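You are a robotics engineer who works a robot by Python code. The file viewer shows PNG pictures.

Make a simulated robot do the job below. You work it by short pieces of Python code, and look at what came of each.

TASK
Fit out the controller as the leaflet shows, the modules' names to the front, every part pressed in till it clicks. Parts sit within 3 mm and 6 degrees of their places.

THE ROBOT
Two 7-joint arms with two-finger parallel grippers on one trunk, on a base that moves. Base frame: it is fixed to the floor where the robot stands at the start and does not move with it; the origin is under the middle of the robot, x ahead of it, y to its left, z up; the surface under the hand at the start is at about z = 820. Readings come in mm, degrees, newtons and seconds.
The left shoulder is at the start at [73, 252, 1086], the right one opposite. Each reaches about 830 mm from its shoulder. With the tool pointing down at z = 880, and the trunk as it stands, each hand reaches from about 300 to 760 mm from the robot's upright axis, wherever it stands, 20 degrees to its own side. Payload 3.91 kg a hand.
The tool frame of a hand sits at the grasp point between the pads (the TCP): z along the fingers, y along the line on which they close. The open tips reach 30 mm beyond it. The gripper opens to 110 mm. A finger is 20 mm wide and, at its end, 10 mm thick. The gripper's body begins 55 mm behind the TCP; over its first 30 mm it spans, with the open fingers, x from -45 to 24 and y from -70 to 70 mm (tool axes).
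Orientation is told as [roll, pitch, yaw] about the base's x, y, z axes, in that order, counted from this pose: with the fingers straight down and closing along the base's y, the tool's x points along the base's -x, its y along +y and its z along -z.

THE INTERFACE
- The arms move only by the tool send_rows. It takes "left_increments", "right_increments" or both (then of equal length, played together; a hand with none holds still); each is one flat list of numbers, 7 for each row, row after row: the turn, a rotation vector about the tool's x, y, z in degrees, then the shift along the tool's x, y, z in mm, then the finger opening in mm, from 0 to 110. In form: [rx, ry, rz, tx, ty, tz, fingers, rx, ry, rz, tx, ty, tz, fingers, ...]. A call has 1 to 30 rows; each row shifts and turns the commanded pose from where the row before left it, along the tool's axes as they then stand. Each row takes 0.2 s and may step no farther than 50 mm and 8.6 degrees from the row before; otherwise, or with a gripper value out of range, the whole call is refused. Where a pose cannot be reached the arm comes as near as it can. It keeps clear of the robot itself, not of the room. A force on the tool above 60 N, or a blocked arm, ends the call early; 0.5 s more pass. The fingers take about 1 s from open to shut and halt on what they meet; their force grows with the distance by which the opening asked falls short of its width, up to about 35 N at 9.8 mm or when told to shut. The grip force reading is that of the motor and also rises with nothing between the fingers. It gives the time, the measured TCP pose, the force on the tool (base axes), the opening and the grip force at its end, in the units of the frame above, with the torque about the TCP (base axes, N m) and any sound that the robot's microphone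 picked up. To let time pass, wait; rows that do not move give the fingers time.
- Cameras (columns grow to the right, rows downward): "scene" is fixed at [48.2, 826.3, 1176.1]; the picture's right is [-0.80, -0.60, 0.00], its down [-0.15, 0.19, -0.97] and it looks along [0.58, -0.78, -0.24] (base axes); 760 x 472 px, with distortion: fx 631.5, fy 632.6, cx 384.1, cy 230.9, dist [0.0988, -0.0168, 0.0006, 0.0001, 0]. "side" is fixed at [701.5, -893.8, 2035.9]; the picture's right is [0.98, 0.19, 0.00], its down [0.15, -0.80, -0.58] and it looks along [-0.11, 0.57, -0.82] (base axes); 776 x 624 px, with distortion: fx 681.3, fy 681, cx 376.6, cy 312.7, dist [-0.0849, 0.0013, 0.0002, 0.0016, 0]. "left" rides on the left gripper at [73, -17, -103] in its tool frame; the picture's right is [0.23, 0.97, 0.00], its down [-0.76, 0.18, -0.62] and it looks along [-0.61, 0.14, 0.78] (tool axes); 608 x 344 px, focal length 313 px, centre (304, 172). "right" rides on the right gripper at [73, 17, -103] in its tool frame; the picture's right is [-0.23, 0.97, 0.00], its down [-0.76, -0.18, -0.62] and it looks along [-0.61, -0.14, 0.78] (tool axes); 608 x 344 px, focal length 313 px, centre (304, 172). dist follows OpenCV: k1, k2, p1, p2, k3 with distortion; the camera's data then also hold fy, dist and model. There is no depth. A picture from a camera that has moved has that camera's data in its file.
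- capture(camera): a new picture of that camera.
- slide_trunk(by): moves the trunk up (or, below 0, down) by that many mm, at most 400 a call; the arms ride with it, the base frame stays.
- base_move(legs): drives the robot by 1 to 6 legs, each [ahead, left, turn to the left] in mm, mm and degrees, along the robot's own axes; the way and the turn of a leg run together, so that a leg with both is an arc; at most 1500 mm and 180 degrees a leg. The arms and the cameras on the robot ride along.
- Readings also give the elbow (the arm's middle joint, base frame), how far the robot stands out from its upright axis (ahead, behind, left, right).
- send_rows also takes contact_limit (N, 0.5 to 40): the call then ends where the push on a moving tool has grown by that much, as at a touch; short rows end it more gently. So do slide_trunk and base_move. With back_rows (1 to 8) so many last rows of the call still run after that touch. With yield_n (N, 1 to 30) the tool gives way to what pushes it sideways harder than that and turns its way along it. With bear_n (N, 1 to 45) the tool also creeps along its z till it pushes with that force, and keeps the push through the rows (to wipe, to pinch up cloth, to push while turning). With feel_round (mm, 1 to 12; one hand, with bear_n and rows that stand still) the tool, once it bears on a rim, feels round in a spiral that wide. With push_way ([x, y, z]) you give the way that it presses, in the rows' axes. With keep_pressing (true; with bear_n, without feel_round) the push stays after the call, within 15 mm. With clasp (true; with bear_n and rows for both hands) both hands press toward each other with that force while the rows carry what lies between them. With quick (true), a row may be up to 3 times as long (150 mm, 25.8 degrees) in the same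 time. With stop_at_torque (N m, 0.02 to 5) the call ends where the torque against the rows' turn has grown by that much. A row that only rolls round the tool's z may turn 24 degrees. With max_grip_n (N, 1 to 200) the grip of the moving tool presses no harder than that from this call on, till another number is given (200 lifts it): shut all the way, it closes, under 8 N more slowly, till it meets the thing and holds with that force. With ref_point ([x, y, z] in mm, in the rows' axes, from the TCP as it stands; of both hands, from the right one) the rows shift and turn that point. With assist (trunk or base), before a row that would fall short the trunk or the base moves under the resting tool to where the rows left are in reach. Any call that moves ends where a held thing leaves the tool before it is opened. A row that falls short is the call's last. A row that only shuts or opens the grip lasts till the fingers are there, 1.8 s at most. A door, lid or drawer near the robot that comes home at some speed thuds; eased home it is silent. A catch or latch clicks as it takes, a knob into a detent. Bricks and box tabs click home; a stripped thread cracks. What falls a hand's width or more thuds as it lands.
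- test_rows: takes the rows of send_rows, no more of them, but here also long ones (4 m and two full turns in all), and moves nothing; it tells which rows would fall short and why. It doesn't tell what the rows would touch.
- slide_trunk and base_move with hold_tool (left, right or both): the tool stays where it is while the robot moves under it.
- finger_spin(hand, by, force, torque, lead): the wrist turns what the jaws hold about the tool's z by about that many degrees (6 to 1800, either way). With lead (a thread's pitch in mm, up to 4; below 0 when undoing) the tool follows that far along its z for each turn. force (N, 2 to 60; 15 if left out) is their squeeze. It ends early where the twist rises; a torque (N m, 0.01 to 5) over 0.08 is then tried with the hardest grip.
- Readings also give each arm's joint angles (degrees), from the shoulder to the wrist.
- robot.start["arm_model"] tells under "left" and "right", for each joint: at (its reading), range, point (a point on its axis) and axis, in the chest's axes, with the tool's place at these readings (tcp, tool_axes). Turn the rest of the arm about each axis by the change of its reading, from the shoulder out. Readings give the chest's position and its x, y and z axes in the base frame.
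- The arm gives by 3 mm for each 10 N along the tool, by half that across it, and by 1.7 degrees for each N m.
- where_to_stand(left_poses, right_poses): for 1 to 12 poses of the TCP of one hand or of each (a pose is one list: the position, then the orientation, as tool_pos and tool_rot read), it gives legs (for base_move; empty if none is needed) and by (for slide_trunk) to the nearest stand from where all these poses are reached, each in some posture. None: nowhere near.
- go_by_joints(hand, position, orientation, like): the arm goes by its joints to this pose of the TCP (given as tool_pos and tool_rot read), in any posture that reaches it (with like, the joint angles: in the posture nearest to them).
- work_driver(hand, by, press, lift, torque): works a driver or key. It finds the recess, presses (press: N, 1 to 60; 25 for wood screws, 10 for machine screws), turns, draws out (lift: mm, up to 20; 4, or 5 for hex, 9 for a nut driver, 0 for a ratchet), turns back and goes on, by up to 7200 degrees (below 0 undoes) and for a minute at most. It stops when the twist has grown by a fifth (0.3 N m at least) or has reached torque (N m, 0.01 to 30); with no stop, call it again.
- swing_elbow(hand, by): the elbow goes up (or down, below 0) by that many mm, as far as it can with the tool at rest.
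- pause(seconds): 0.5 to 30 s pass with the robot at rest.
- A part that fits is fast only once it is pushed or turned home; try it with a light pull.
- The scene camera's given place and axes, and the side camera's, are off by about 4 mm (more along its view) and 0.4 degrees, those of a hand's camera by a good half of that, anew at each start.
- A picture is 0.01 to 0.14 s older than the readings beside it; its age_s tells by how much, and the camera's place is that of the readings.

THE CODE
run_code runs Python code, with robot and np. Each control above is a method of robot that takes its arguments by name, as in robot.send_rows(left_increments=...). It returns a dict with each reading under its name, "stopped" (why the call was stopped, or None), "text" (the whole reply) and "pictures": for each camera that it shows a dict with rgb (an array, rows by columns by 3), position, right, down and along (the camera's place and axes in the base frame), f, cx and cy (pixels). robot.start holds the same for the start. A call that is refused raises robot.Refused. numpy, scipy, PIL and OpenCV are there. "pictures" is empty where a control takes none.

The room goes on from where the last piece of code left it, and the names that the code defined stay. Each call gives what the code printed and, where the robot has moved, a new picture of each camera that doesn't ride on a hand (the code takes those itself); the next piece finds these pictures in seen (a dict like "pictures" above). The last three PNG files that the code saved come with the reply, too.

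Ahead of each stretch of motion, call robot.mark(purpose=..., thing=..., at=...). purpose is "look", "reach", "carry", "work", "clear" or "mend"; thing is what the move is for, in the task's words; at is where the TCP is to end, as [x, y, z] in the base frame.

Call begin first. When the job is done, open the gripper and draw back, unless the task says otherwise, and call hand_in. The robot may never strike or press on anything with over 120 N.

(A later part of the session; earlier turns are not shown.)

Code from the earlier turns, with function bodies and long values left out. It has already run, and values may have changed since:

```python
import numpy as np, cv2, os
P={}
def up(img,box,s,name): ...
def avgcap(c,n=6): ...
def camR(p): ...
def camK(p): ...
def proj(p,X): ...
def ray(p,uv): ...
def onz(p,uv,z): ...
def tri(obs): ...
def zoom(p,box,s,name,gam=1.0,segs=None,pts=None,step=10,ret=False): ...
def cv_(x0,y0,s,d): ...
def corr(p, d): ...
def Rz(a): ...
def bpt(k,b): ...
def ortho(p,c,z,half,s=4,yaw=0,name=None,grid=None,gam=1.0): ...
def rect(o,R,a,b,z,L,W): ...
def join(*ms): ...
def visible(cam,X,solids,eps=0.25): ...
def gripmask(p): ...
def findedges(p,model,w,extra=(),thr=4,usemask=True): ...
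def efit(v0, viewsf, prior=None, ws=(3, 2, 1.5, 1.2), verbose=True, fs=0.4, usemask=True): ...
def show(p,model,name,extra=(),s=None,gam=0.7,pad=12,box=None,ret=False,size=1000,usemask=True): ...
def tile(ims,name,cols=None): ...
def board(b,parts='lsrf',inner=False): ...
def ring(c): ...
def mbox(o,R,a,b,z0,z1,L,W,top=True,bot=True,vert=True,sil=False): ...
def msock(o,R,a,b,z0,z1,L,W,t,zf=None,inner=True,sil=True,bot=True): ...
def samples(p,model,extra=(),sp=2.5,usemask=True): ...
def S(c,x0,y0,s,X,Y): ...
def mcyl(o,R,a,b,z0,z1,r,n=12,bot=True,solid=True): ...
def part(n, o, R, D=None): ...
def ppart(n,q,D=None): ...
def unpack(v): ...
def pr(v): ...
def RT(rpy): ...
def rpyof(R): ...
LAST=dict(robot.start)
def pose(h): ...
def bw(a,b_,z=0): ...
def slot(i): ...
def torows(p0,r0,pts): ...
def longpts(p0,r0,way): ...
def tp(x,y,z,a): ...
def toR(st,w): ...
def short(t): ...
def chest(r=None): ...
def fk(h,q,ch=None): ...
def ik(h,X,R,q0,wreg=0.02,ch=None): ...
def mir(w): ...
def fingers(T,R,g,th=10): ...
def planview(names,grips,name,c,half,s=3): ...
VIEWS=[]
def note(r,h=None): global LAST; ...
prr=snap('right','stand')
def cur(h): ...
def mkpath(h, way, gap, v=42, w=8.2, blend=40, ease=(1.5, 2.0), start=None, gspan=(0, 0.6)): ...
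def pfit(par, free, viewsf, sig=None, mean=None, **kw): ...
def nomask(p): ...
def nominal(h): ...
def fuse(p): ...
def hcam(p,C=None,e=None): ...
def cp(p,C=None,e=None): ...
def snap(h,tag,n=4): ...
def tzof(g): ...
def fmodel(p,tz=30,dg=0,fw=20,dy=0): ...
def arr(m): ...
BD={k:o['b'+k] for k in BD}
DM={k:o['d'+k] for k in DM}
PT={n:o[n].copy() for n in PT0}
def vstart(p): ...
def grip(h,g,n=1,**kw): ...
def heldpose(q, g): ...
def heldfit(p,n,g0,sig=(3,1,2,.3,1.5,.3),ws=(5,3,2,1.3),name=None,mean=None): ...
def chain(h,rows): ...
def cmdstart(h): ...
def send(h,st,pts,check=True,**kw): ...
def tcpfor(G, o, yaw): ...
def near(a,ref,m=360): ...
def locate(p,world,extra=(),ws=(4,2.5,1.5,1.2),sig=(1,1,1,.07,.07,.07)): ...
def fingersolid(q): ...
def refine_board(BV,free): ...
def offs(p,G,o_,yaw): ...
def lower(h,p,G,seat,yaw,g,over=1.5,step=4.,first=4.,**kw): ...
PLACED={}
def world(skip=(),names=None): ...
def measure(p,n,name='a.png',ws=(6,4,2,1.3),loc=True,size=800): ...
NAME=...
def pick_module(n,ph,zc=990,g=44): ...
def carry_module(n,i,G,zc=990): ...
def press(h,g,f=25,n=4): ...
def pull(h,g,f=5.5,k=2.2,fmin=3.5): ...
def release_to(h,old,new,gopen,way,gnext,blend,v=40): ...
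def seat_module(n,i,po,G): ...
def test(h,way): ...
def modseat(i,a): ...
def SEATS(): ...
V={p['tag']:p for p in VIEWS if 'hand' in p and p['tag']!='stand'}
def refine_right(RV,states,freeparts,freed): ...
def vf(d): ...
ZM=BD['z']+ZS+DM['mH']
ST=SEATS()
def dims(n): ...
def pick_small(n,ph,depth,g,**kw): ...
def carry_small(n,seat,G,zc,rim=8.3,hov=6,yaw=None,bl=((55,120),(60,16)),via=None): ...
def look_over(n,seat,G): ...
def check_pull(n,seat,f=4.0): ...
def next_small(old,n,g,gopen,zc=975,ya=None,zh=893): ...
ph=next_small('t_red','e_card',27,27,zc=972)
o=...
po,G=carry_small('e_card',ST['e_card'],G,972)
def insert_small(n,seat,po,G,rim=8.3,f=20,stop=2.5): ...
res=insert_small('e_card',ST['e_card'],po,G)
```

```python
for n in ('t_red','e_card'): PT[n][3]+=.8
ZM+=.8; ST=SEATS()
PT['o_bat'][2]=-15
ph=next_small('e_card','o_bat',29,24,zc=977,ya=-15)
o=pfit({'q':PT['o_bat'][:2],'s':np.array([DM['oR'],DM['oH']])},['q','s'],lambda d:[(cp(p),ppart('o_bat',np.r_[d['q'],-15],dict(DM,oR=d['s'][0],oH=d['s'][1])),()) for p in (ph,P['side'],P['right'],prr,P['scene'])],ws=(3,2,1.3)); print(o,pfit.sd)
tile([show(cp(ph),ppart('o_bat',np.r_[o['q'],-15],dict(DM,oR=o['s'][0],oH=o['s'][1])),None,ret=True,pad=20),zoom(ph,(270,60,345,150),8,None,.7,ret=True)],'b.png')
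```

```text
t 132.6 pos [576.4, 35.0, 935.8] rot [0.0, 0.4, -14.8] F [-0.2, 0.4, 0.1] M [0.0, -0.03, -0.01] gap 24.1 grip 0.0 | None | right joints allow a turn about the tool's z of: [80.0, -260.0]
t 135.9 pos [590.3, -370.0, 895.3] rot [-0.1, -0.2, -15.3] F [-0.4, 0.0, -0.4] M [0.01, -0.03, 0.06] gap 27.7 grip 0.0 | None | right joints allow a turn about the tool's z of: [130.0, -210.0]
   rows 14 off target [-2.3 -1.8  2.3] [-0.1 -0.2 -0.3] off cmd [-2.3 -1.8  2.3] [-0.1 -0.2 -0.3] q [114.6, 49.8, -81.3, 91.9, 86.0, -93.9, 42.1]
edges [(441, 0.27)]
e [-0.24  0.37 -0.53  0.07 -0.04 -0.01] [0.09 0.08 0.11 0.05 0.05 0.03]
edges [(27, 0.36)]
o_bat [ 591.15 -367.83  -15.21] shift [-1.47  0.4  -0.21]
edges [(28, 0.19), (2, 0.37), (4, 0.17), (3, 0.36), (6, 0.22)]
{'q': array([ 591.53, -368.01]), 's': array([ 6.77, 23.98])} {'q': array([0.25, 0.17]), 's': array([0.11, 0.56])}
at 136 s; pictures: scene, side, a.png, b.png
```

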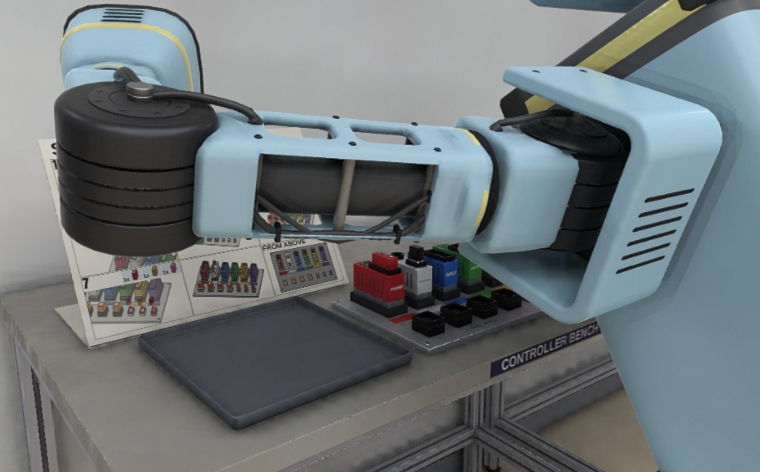

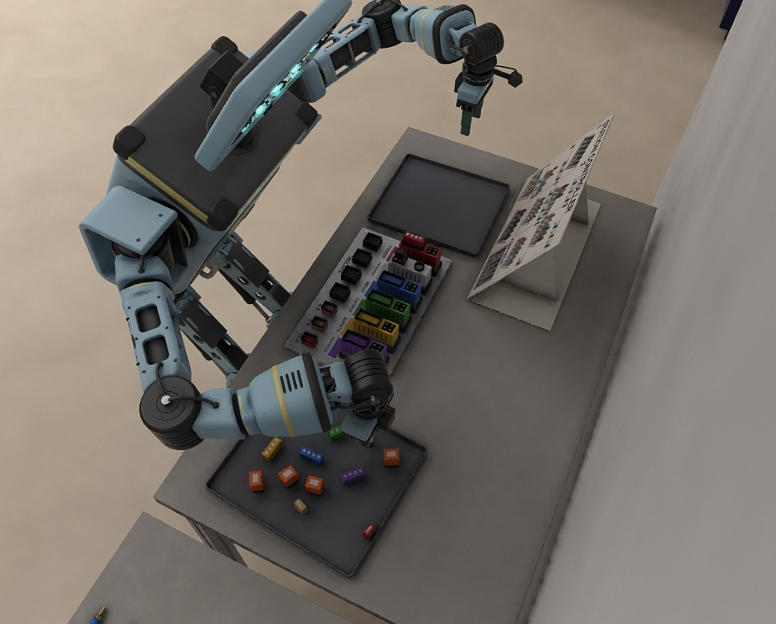

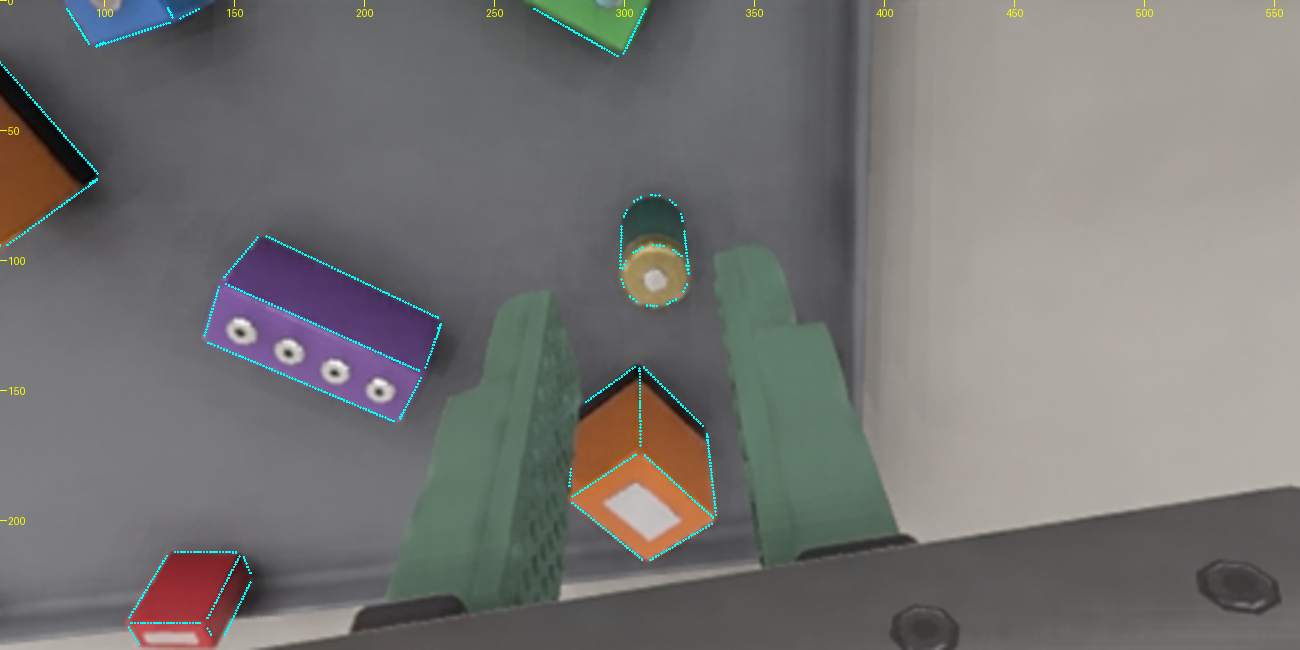

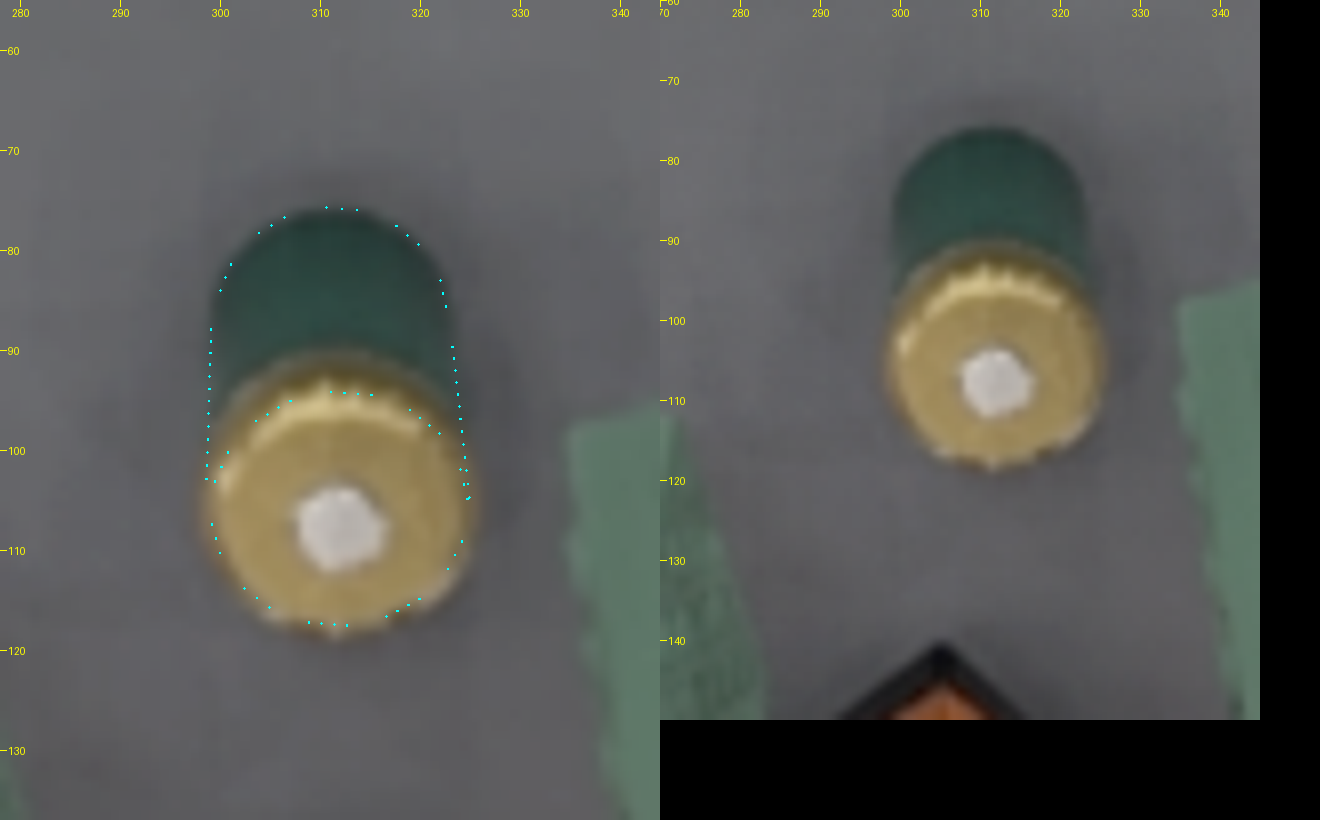

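```python
DM.update(oR=6.9,oH=24.5); measure(ph,'o_bat',name=None,loc=False,ws=(2,1.3))
G=pick_small('o_bat',ph,12.5,28)
po,G=carry_small('o_bat',ST['o_bat'],G,975)
```

```text
edges [(28, 0.23)]
o_bat [ 591.49 -367.85  -15.09] shift [ 0.35 -0.02  0.13]
t 137.2 pos [592.4, -366.0, 866.0] rot [-0.4, 0.2, -15.4] F [0.7, 0.5, -0.7] M [0.02, 0.03, -0.01] gap 27.7 grip 0.1 | None | right joints allow a turn about the tool's z of: [130.0, -210.0]
   rows 5 off target [0.9 1.8 0.7] [-0.4   0.2  -0.12] off cmd [-1.7  0.1  2.6] [-0.34 -0.1  -0.4 ] q [111.7, 49.0, -82.1, 91.2, 83.9, -91.4, 42.2]
t 137.8 pos [592.4, -366.0, 866.2] rot [-0.4, 0.1, -15.4] F [-0.5, -0.1, 0.4] M [-0.01, 0.01, 0.03] gap 13.2 grip 35.2 | None | right joints allow a turn about the tool's z of: [130.0, -210.0]
edges [(30, 0.34)]
held [ -0.14   0.35 -41.95  -0.24  -0.12   0.01] [0.41 0.21 0.78 0.43 0.54 0.5 ]
   grip depth 12.6
t 141.2 pos [621.1, 23.2, 948.8] rot [0.5, -0.2, -14.8] F [-0.4, 0.0, 0.0] M [0.01, -0.02, -0.01] gap 13.2 grip 34.8 | None | right joints allow a turn about the tool's z of: [90.0, -250.0]
   rows 15 off target [-0.5 -0.1  1.6] [ 0.5  -0.2   0.11] off cmd [-0.5 -0.1  1.6] [ 0.5  -0.2   0.11] q [123.1, -1.4, -83.4, 78.3, 90.8, -96.4, 79.8]
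edges [(21, 0.41)]
held [ -0.22   0.2  -42.08  -0.3   -0.18   0.01] [0.32 0.17 0.45 0.37 0.53 0.4 ]
edges [(1734, 0.37)]
e [-0.13  0.53 -0.15  0.05 -0.15  0.1 ] [0.06 0.03 0.06 0.02 0.04 0.02]
part - seat (board axes) [-0.72  0.1  15.92] angles [ 0.26 -0.59  0.17]
at 141 s; pictures: scene, side, b.png, a.png
```

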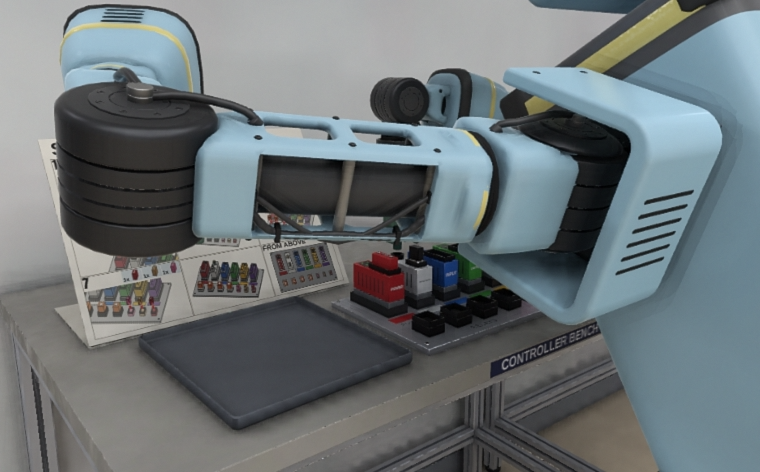

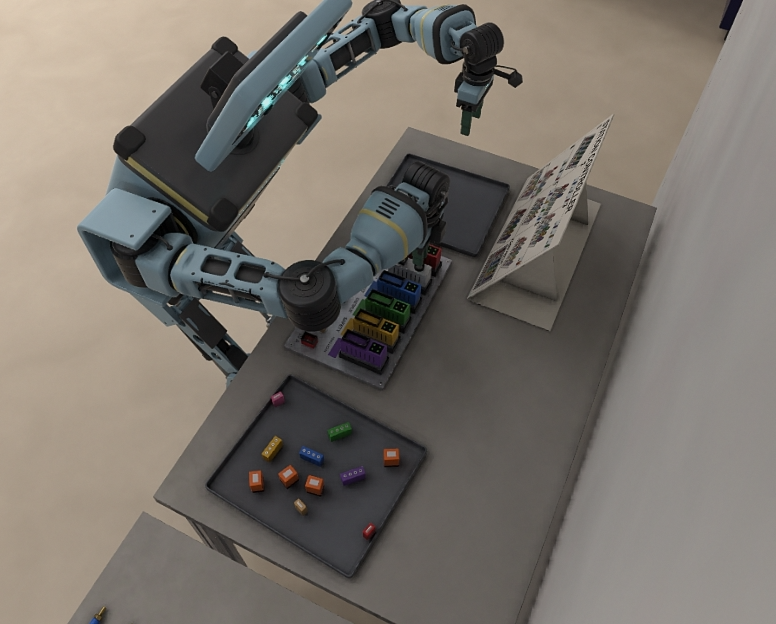

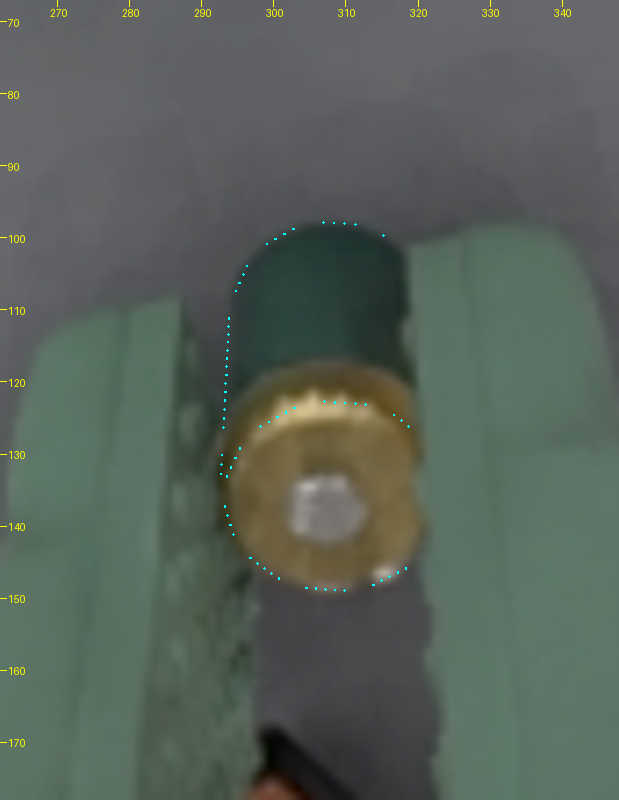

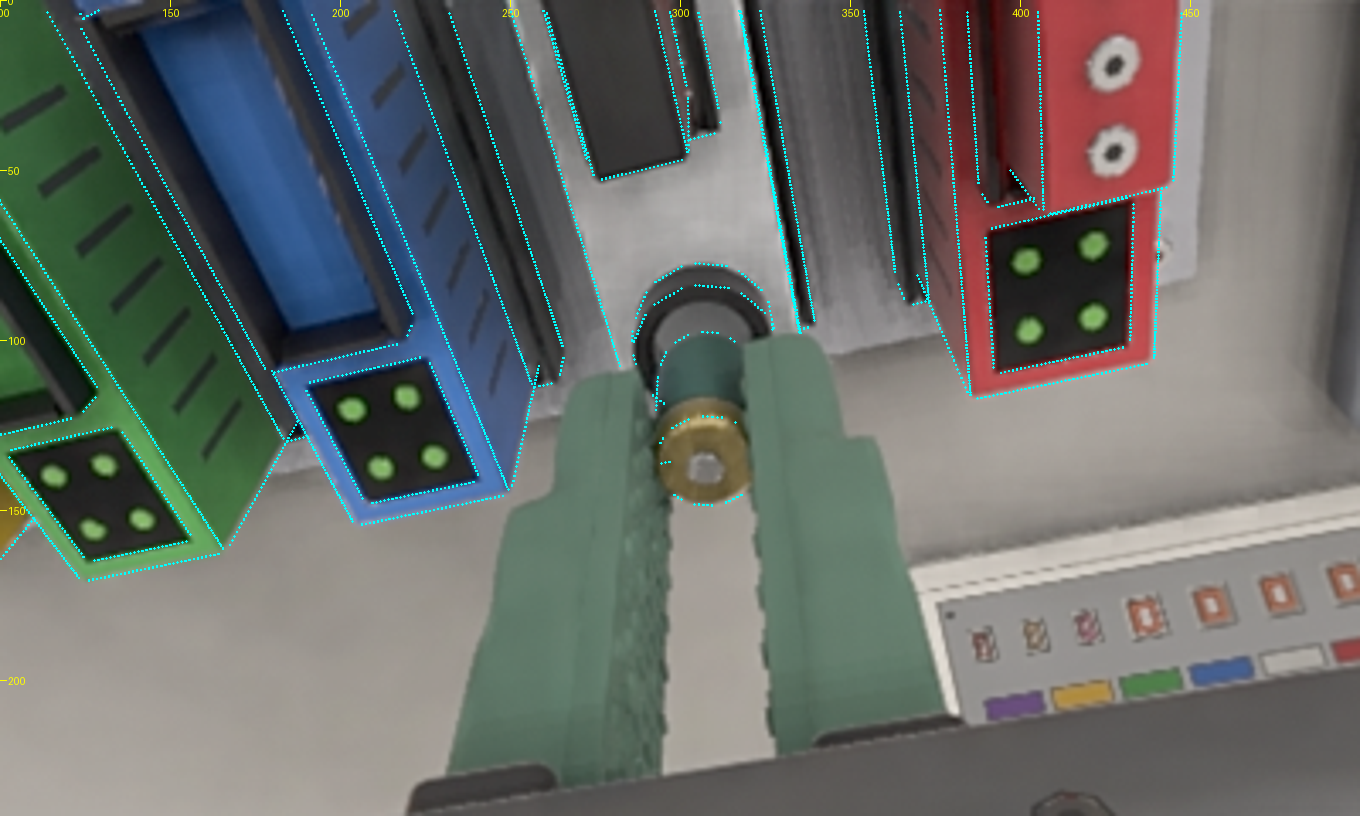

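```python
def check_pull(n,seat,f=4.5):
    robot.mark(purpose='work',thing=NAME[n]+': light pull',at=[float(x) for x in LAST['right_tool_pos']])
    r,rise=pull('right',0,f,2.05,2.0); assert rise<1.0 and r['right_mean force'][2]<-2
    PT[n]=PLACED[n]=np.r_[seat[:2],BD['yaw'],seat[2]]
res=insert_small('o_bat',ST['o_bat'],po,G,rim=7.6); print(res)
if res[0]: check_pull('o_bat',ST['o_bat'])
```

```text
t 142.3 pos [622.4, 21.9, 937.8] rot [-0.1, 0.1, -14.9] F [-1.0, 0.3, 5.7] M [-0.01, 0.01, -0.01] gap 13.2 grip 34.8 | None | right joints allow a turn about the tool's z of: [90.0, -250.0]
   rows 4 off target [ 0.7 -1.5  2.3] [-0.1  0.1  0. ] off cmd [-0.1 -1.3  4.1] [ 0.46 -0.31  0.17] q [122.0, -1.7, -84.1, 77.5, 90.2, -96.2, 79.4]
   above seat 4.8 seat TCP [621.69  23.43 932.99]
t 143.5 pos [622.5, 23.1, 933.2] rot [0.0, 0.2, -14.8] F [-1.1, 0.2, 18.5] M [-0.01, 0.02, 0.02] gap 13.2 grip 34.7 | None | right joints allow a turn about the tool's z of: [90.0, -250.0] / heard: snap
   mean [-0.31, 0.58, 12.74]
edges [(21, 0.6)]
held [ -0.22   0.44 -42.4   -0.42   0.62  -0.01] [0.48 0.22 0.72 0.37 0.76 0.4 ]
edges [(1765, 0.37)]
e [-0.75  0.22  0.17  0.06 -0.34  0.15] [0.05 0.03 0.05 0.02 0.04 0.02]
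part - seat (board axes) [ 0.19  0.21 -0.79] angles [-0.22  0.43  0.18]
(True, array([ 0.19,  0.21, -0.79]), array([ -0.22,   0.44, -42.4 ,  -0.42,   0.62,  -0.01]))
t 144.8 pos [622.0, 23.6, 934.7] rot [-0.2, 0.7, -14.9] F [-1.8, 2.5, -5.9] M [0.04, 0.03, 0.0] gap 13.2 grip 35.1 | None | right joints allow a turn about the tool's z of: [90.0, -250.0]
   pull: mean force [-1.9, 1.89, -5.65] rise 1.5
Traceback (most recent call last):
  File "code61", line 7, in <module>
    if res[0]: check_pull('o_bat',ST['o_bat'])
               ~~~~~~~~~~^^^^^^^^^^^^^^^^^^^^^
  File "code61", line 4, in check_pull
    r,rise=pull('right',0,f,2.05,2.0); assert rise<1.0 and r['right_mean force'][2]<-2
                                              ^^^^^^^^^^^^^^^^^^^^^^^^^^^^^^^^^^^^^^^^
AssertionError
at 145 s; pictures: scene, side, c.png
```

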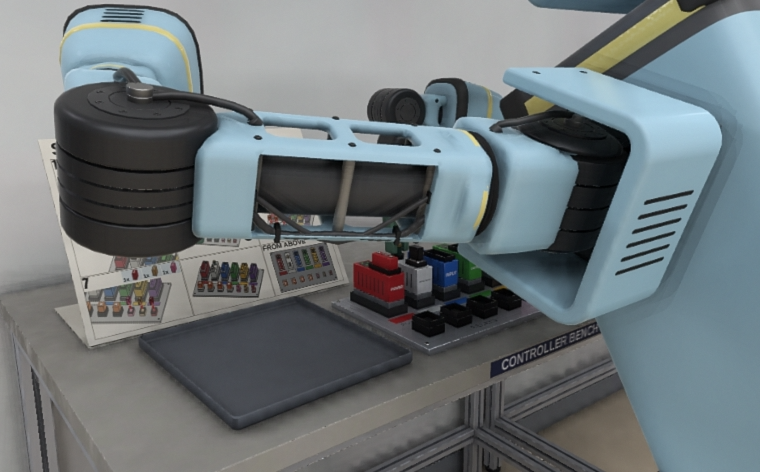

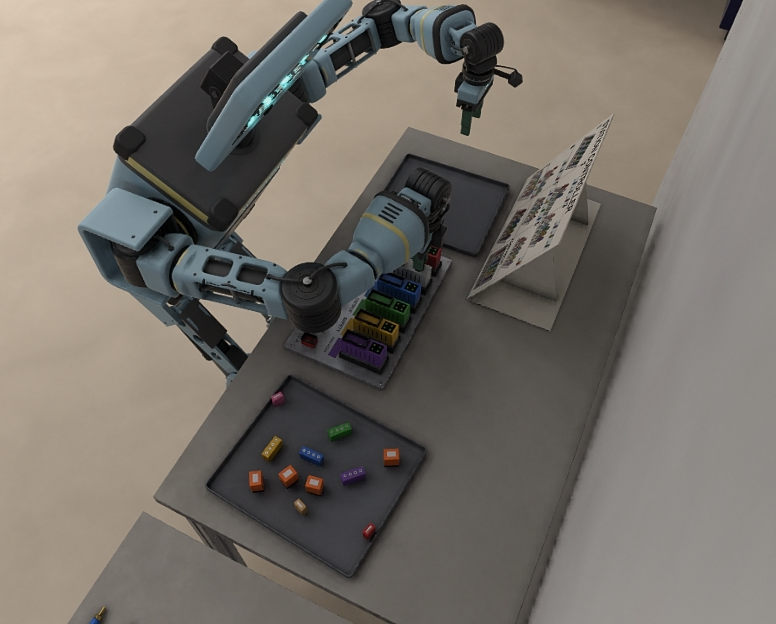

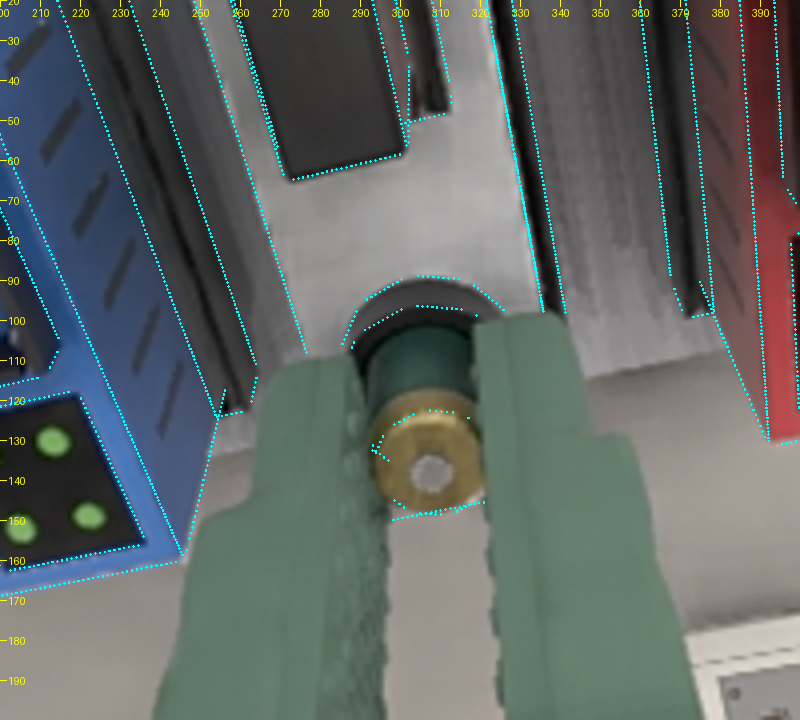

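```python
pin=VIEWS[-1]; pp=snap('right','bat_pull'); G2=heldfit(pp,'o_bat',res[2],sig=(.7,.3,1.,.4,1.,.4),ws=(3,2,1.3)); locate(pp,world(skip=['o_bat']),part('o_bat',*heldpose(cp(pp),G2))[1]); offs(pp,G2,ST['o_bat'],BD['yaw'])
print(cp(pin)['T'],cp(pp)['T'],rpyof(cp(pin)['R']),rpyof(cp(pp)['R']))
tile([zoom(pin,(270,50,345,160),8,None,.6,ret=True),zoom(pp,(270,50,345,160),8,None,.6,ret=True)],'a.png')
```

```text
edges [(19, 0.24)]
held [ -0.28   0.51 -42.65  -0.43   1.06  -0.01] [0.48 0.2  0.71 0.36 0.78 0.4 ]
edges [(1798, 0.36)]
e [-0.05  0.21 -0.27  0.12 -0.18  0.11] [0.05 0.03 0.05 0.02 0.04 0.02]
part - seat (board axes) [-0.24  0.32  0.1 ] angles [-0.56  1.57  0.17]
[621.7   23.26 932.53] [621.92  23.48 933.66] [  0.2   -0.18 -14.72] [ -0.13   0.51 -14.72]
at 145 s; pictures: a.png
```

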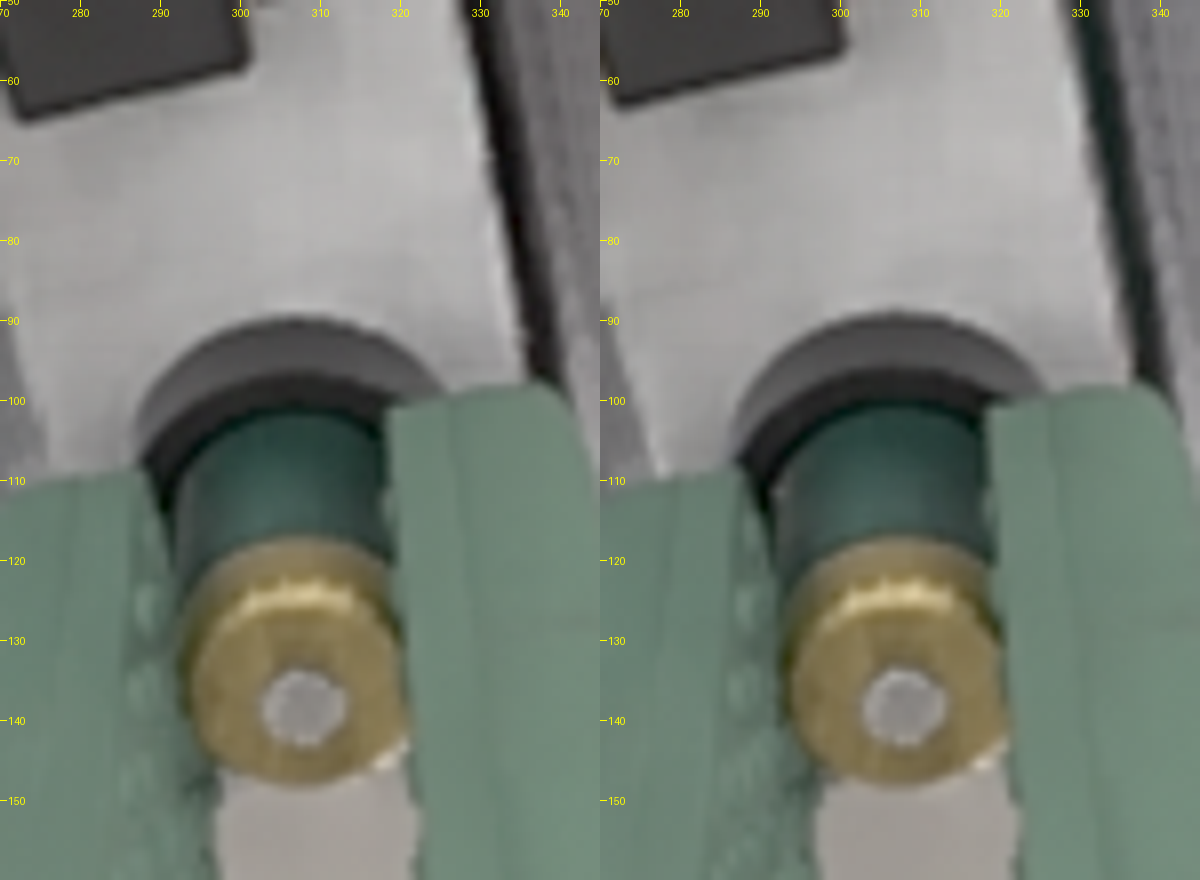

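```python
PT['o_bat']=PLACED['o_bat']=np.r_[ST['o_bat'][:2],BD['yaw'],ST['o_bat'][2]]
def next_small(old,n,g,gopen,zc=975,ya=None,zh=893,b0=(12,50)):
    x,y,a=PT[n][:3]; ya=near(a,-15,180) if ya is None else ya
    release_to('right',NAME[old],NAME[n],gopen,[(x,y,zc,ya),(x,y,zh,ya)],g,[b0,(110,55)],v=42)
    ph=snap('right',n+'_hover'); measure(ph,n); return ph
ph=next_small('o_bat','t_blue',31,26,zc=977)
```

```text
t 145.8 pos [622.0, 23.5, 934.8] rot [-0.2, 0.4, -14.9] F [-0.1, -0.3, -0.1] M [0.01, 0.03, 0.03] gap 26.2 grip 0.1 | None | right joints allow a turn about the tool's z of: [90.0, -250.0]
t 149.4 pos [489.1, -419.6, 891.5] rot [-0.2, -0.1, -13.8] F [0.0, -0.9, 1.0] M [0.02, 0.04, 0.01] gap 31.2 grip 0.0 | None | right joints allow a turn about the tool's z of: [130.0, -210.0]
   rows 16 off target [-0.7 -0.5 -1.5] [-0.2  -0.1   0.06] off cmd [-0.7 -0.5 -1.5] [-0.2  -0.1   0.06] q [112.3, 69.1, -79.7, 109.3, 87.6, -93.1, 38.9]
edges [(529, 0.24)]
e [ 0.21  0.17  0.71  0.04  0.05 -0.02] [0.06 0.07 0.07 0.05 0.05 0.03]
edges [(124, 0.19)]
t_blue [ 489.77 -419.    -13.33] shift [-0.    0.05  0.54]
at 149 s; pictures: scene, side, a.png
```

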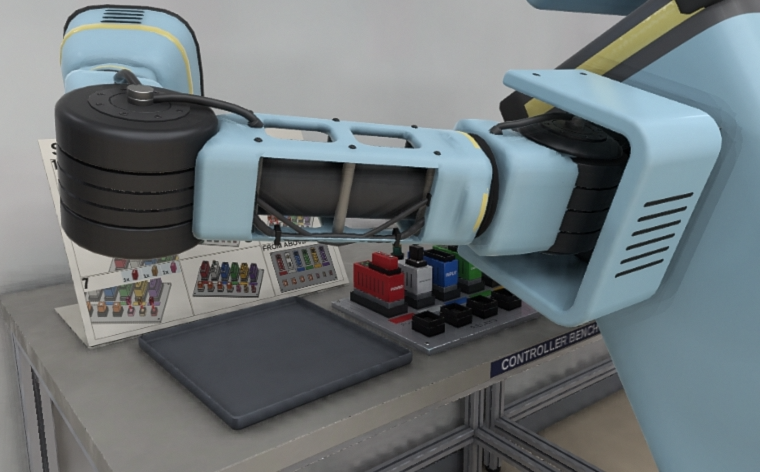

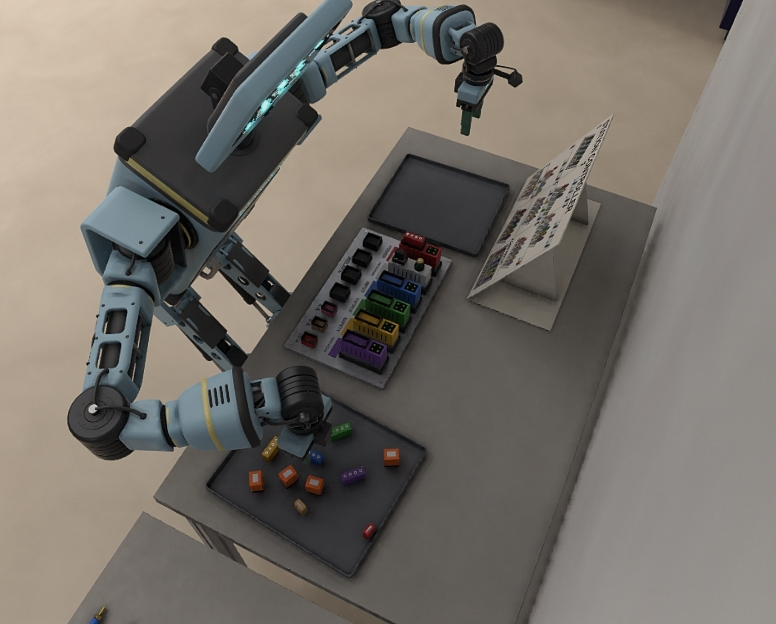

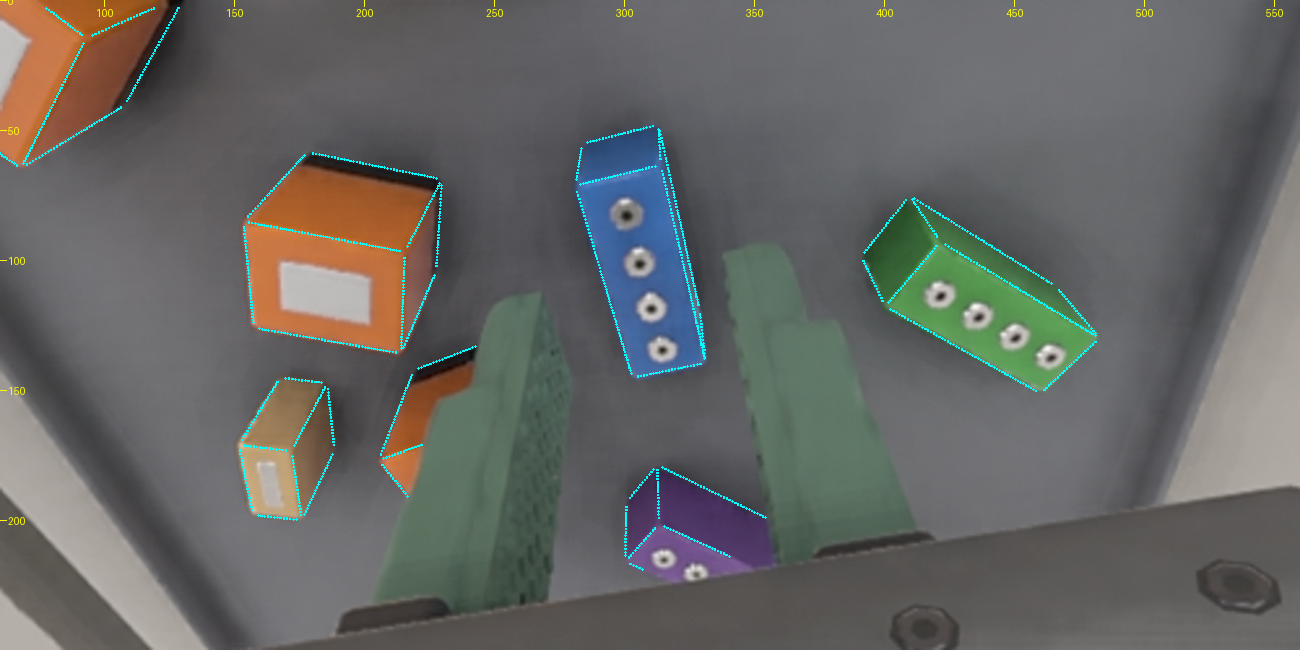

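```python
G=pick_small('t_blue',ph,11,31)
po,G=carry_small('t_blue',ST['t_blue'],G,970,rim=7.6)
```

```text
t 150.8 pos [489.2, -420.4, 866.6] rot [0.1, 0.3, -13.4] F [0.3, -0.5, -0.2] M [-0.02, 0.0, 0.04] gap 31.2 grip 0.1 | None | right joints allow a turn about the tool's z of: [130.0, -210.0]
   rows 5 off target [-0.6 -1.4  1.4] [ 0.1   0.3  -0.07] off cmd [-1.2 -1.6  0.3] [-0.05  0.26 -0.07] q [109.3, 68.8, -80.6, 108.5, 85.9, -90.1, 37.9]
t 151.6 pos [489.0, -420.3, 866.6] rot [-0.1, 0.0, -13.4] F [-0.5, -0.4, 0.2] M [0.01, 0.0, 0.0] gap 15.0 grip 35.2 | None | right joints allow a turn about the tool's z of: [130.0, -210.0]
edges [(99, 0.24)]
held [  0.11  -0.04 -42.06  -0.14  -0.67   0.05] [0.32 0.12 0.42 0.28 0.36 0.2 ]
   grip depth 10.8
t 154.9 pos [570.8, -19.5, 946.0] rot [0.1, 0.0, -15.0] F [-0.5, -0.4, 0.2] M [-0.03, 0.03, -0.01] gap 15.0 grip 35.1 | None | right joints allow a turn about the tool's z of: [80.0, -260.0]
   rows 15 off target [ 0.6  1.1 -0.6] [ 0.1   0.   -0.05] off cmd [ 0.6  1.1 -0.6] [ 0.1   0.   -0.05] q [121.4, 9.1, -82.2, 96.2, 91.5, -97.7, 87.5]
edges [(92, 0.25)]
held [ -0.08   0.27 -42.37  -0.39   0.07   0.5 ] [0.17 0.09 0.34 0.25 0.42 0.22]
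edges [(2316, 0.33)]
e [-0.82 -0.1  -0.3   0.1  -0.22  0.02] [0.04 0.03 0.03 0.02 0.03 0.01]
part - seat (board axes) [-0.46  1.44 12.58] angles [-0.15 -0.16  0.41]
at 155 s; pictures: scene, side, b.png, a.png
```

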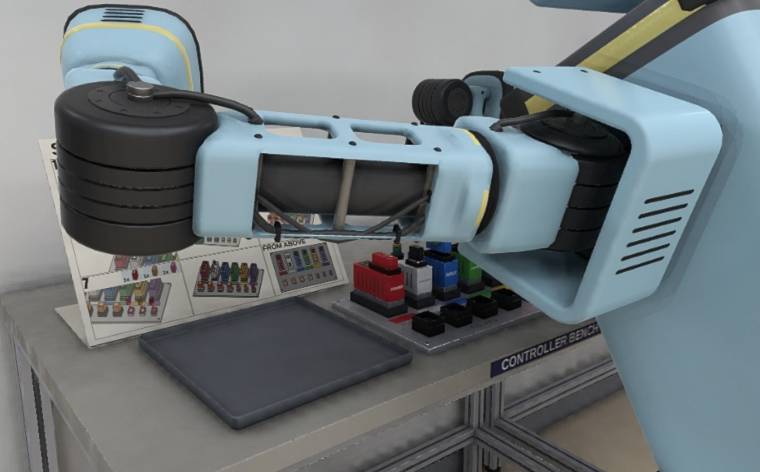

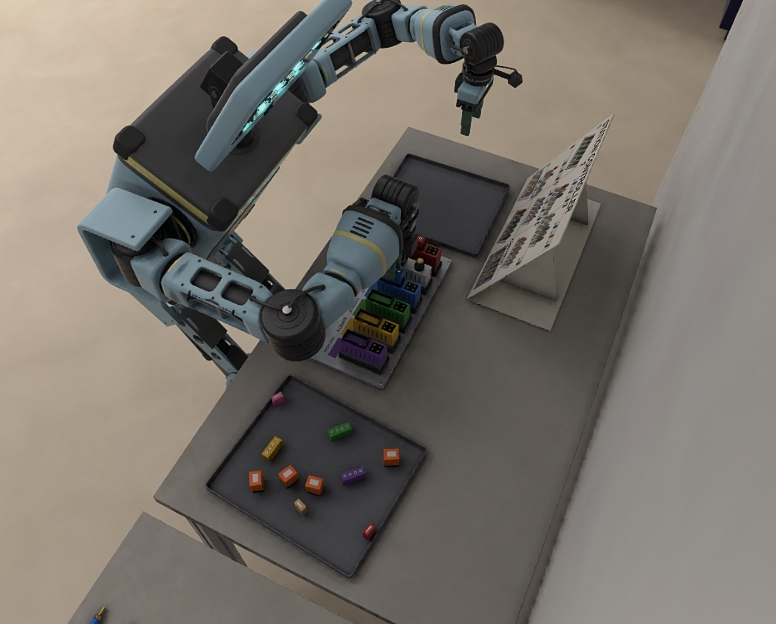

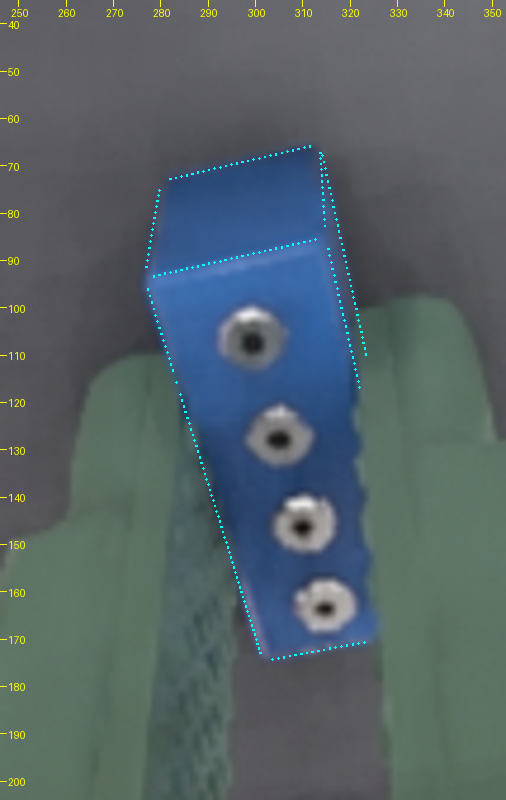

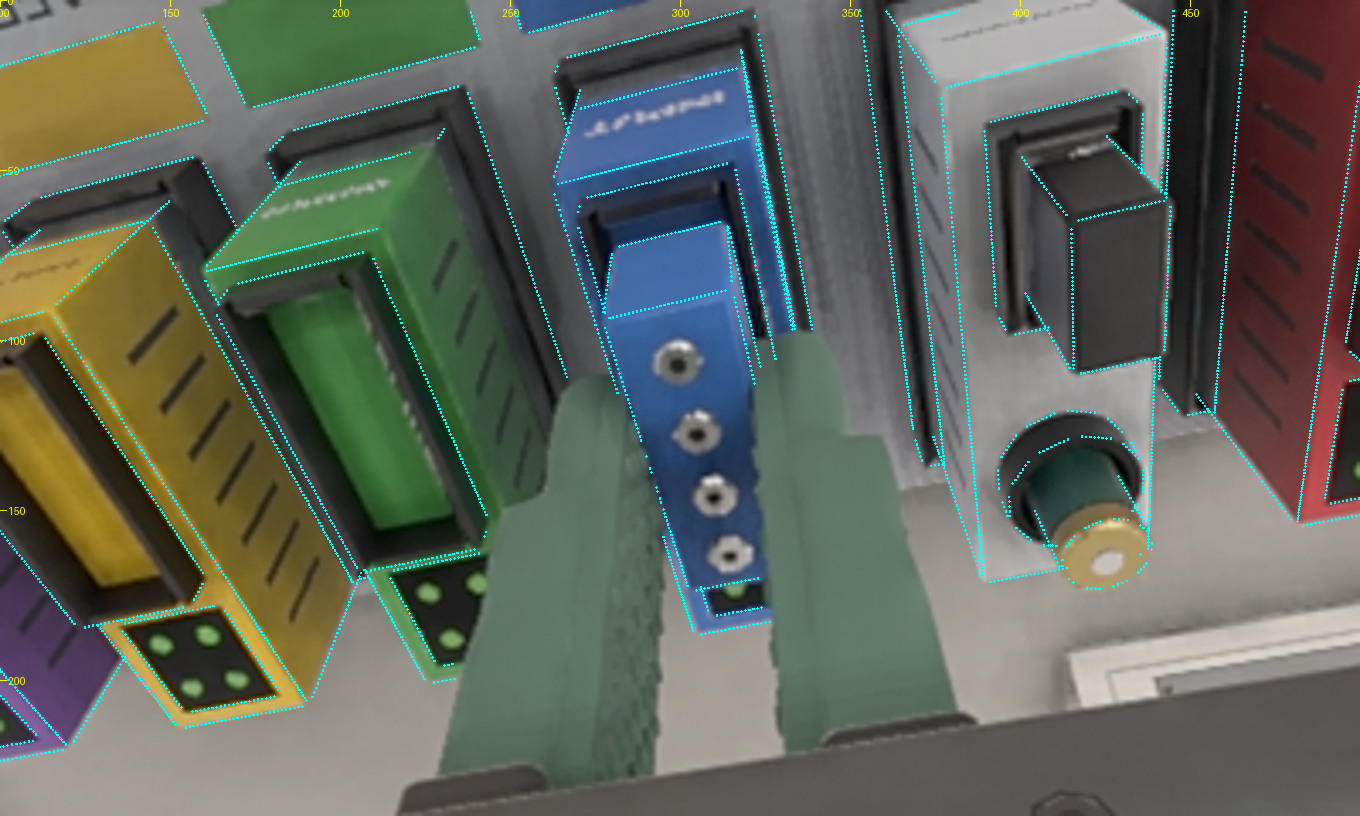

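```python
res=insert_small('t_blue',ST['t_blue'],po,G,rim=7.6); print(res)
assert res[0]; check_pull('t_blue',ST['t_blue'])
ph=next_small('t_blue','t_green',32,28,zc=970)
```

```text
t 156.2 pos [572.0, -20.9, 939.7] rot [-0.2, 0.2, -14.9] F [-0.7, 0.6, 0.1] M [0.04, 0.02, 0.03] gap 15.0 grip 35.1 | None | right joints allow a turn about the tool's z of: [80.0, -250.0]
   rows 4 off target [1.7 0.  3.9] [-0.2  0.2  0. ] off cmd [1.5 1.1 3.2] [ 0.05 -0.03 -0.04] q [120.7, 9.1, -82.7, 96.0, 91.0, -97.5, 87.1]
   above seat 6.4 seat TCP [570.32 -20.93 933.28]
t 157.2 pos [569.4, -20.0, 934.9] rot [-0.1, -0.1, -14.9] F [-2.5, 0.3, 19.3] M [-0.07, 0.03, 0.03] gap 15.0 grip 35.0 | None | right joints allow a turn about the tool's z of: [80.0, -250.0] / heard: snap
   mean [-2.17, 1.15, 10.97]
edges [(87, 0.18)]
held [  0.66   0.02 -42.21  -0.01  -1.33   0.04] [0.22 0.09 0.34 0.22 0.37 0.19]
edges [(2393, 0.35)]
e [ 0.12 -0.13 -0.78  0.11 -0.24  0.06] [0.03 0.03 0.03 0.01 0.02 0.01]
part - seat (board axes) [ 0.52 -0.16  0.26] angles [ 0.06 -1.6   0.07]
(True, array([ 0.52, -0.16,  0.26]), array([  0.66,   0.02, -42.21,  -0.01,  -1.33,   0.04]))
t 158.5 pos [570.8, -21.7, 934.3] rot [-0.2, 0.2, -14.9] F [-0.9, 1.7, -3.3] M [0.09, -0.01, 0.03] gap 15.0 grip 34.8 | None | right joints allow a turn about the tool's z of: [80.0, -250.0]
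   pull: mean force [-2.24, 1.59, -3.46] rise -0.6
t 159.5 pos [570.8, -21.9, 934.3] rot [-0.2, 0.1, -15.0] F [-0.8, -1.0, -0.1] M [-0.02, -0.03, -0.01] gap 27.7 grip 0.0 | None | right joints allow a turn about the tool's z of: [80.0, -250.0]
t 162.5 pos [530.9, -359.6, 893.3] rot [0.2, -0.2, 33.5] F [0.1, -0.6, -0.2] M [-0.01, 0.0, 0.0] gap 31.8 grip 0.0 | None | right joints allow a turn about the tool's z of: [170.0, -170.0]
   rows 13 off target [0.2 0.  0.3] [ 0.2  -0.2  -0.04] off cmd [0.2 0.  0.3] [ 0.2  -0.2  -0.04] q [109.1, 57.7, -76.5, 106.4, 85.6, -95.3, -0.5]
edges [(298, 0.15)]
e [0.1  0.44 0.04 0.   0.03 0.01] [0.08 0.13 0.09 0.05 0.05 0.03]
edges [(126, 0.19)]
t_green [ 530.31 -359.56   34.09] shift [-0.38  0.09  0.56]
at 163 s; pictures: scene, side, c.png, a.png
```

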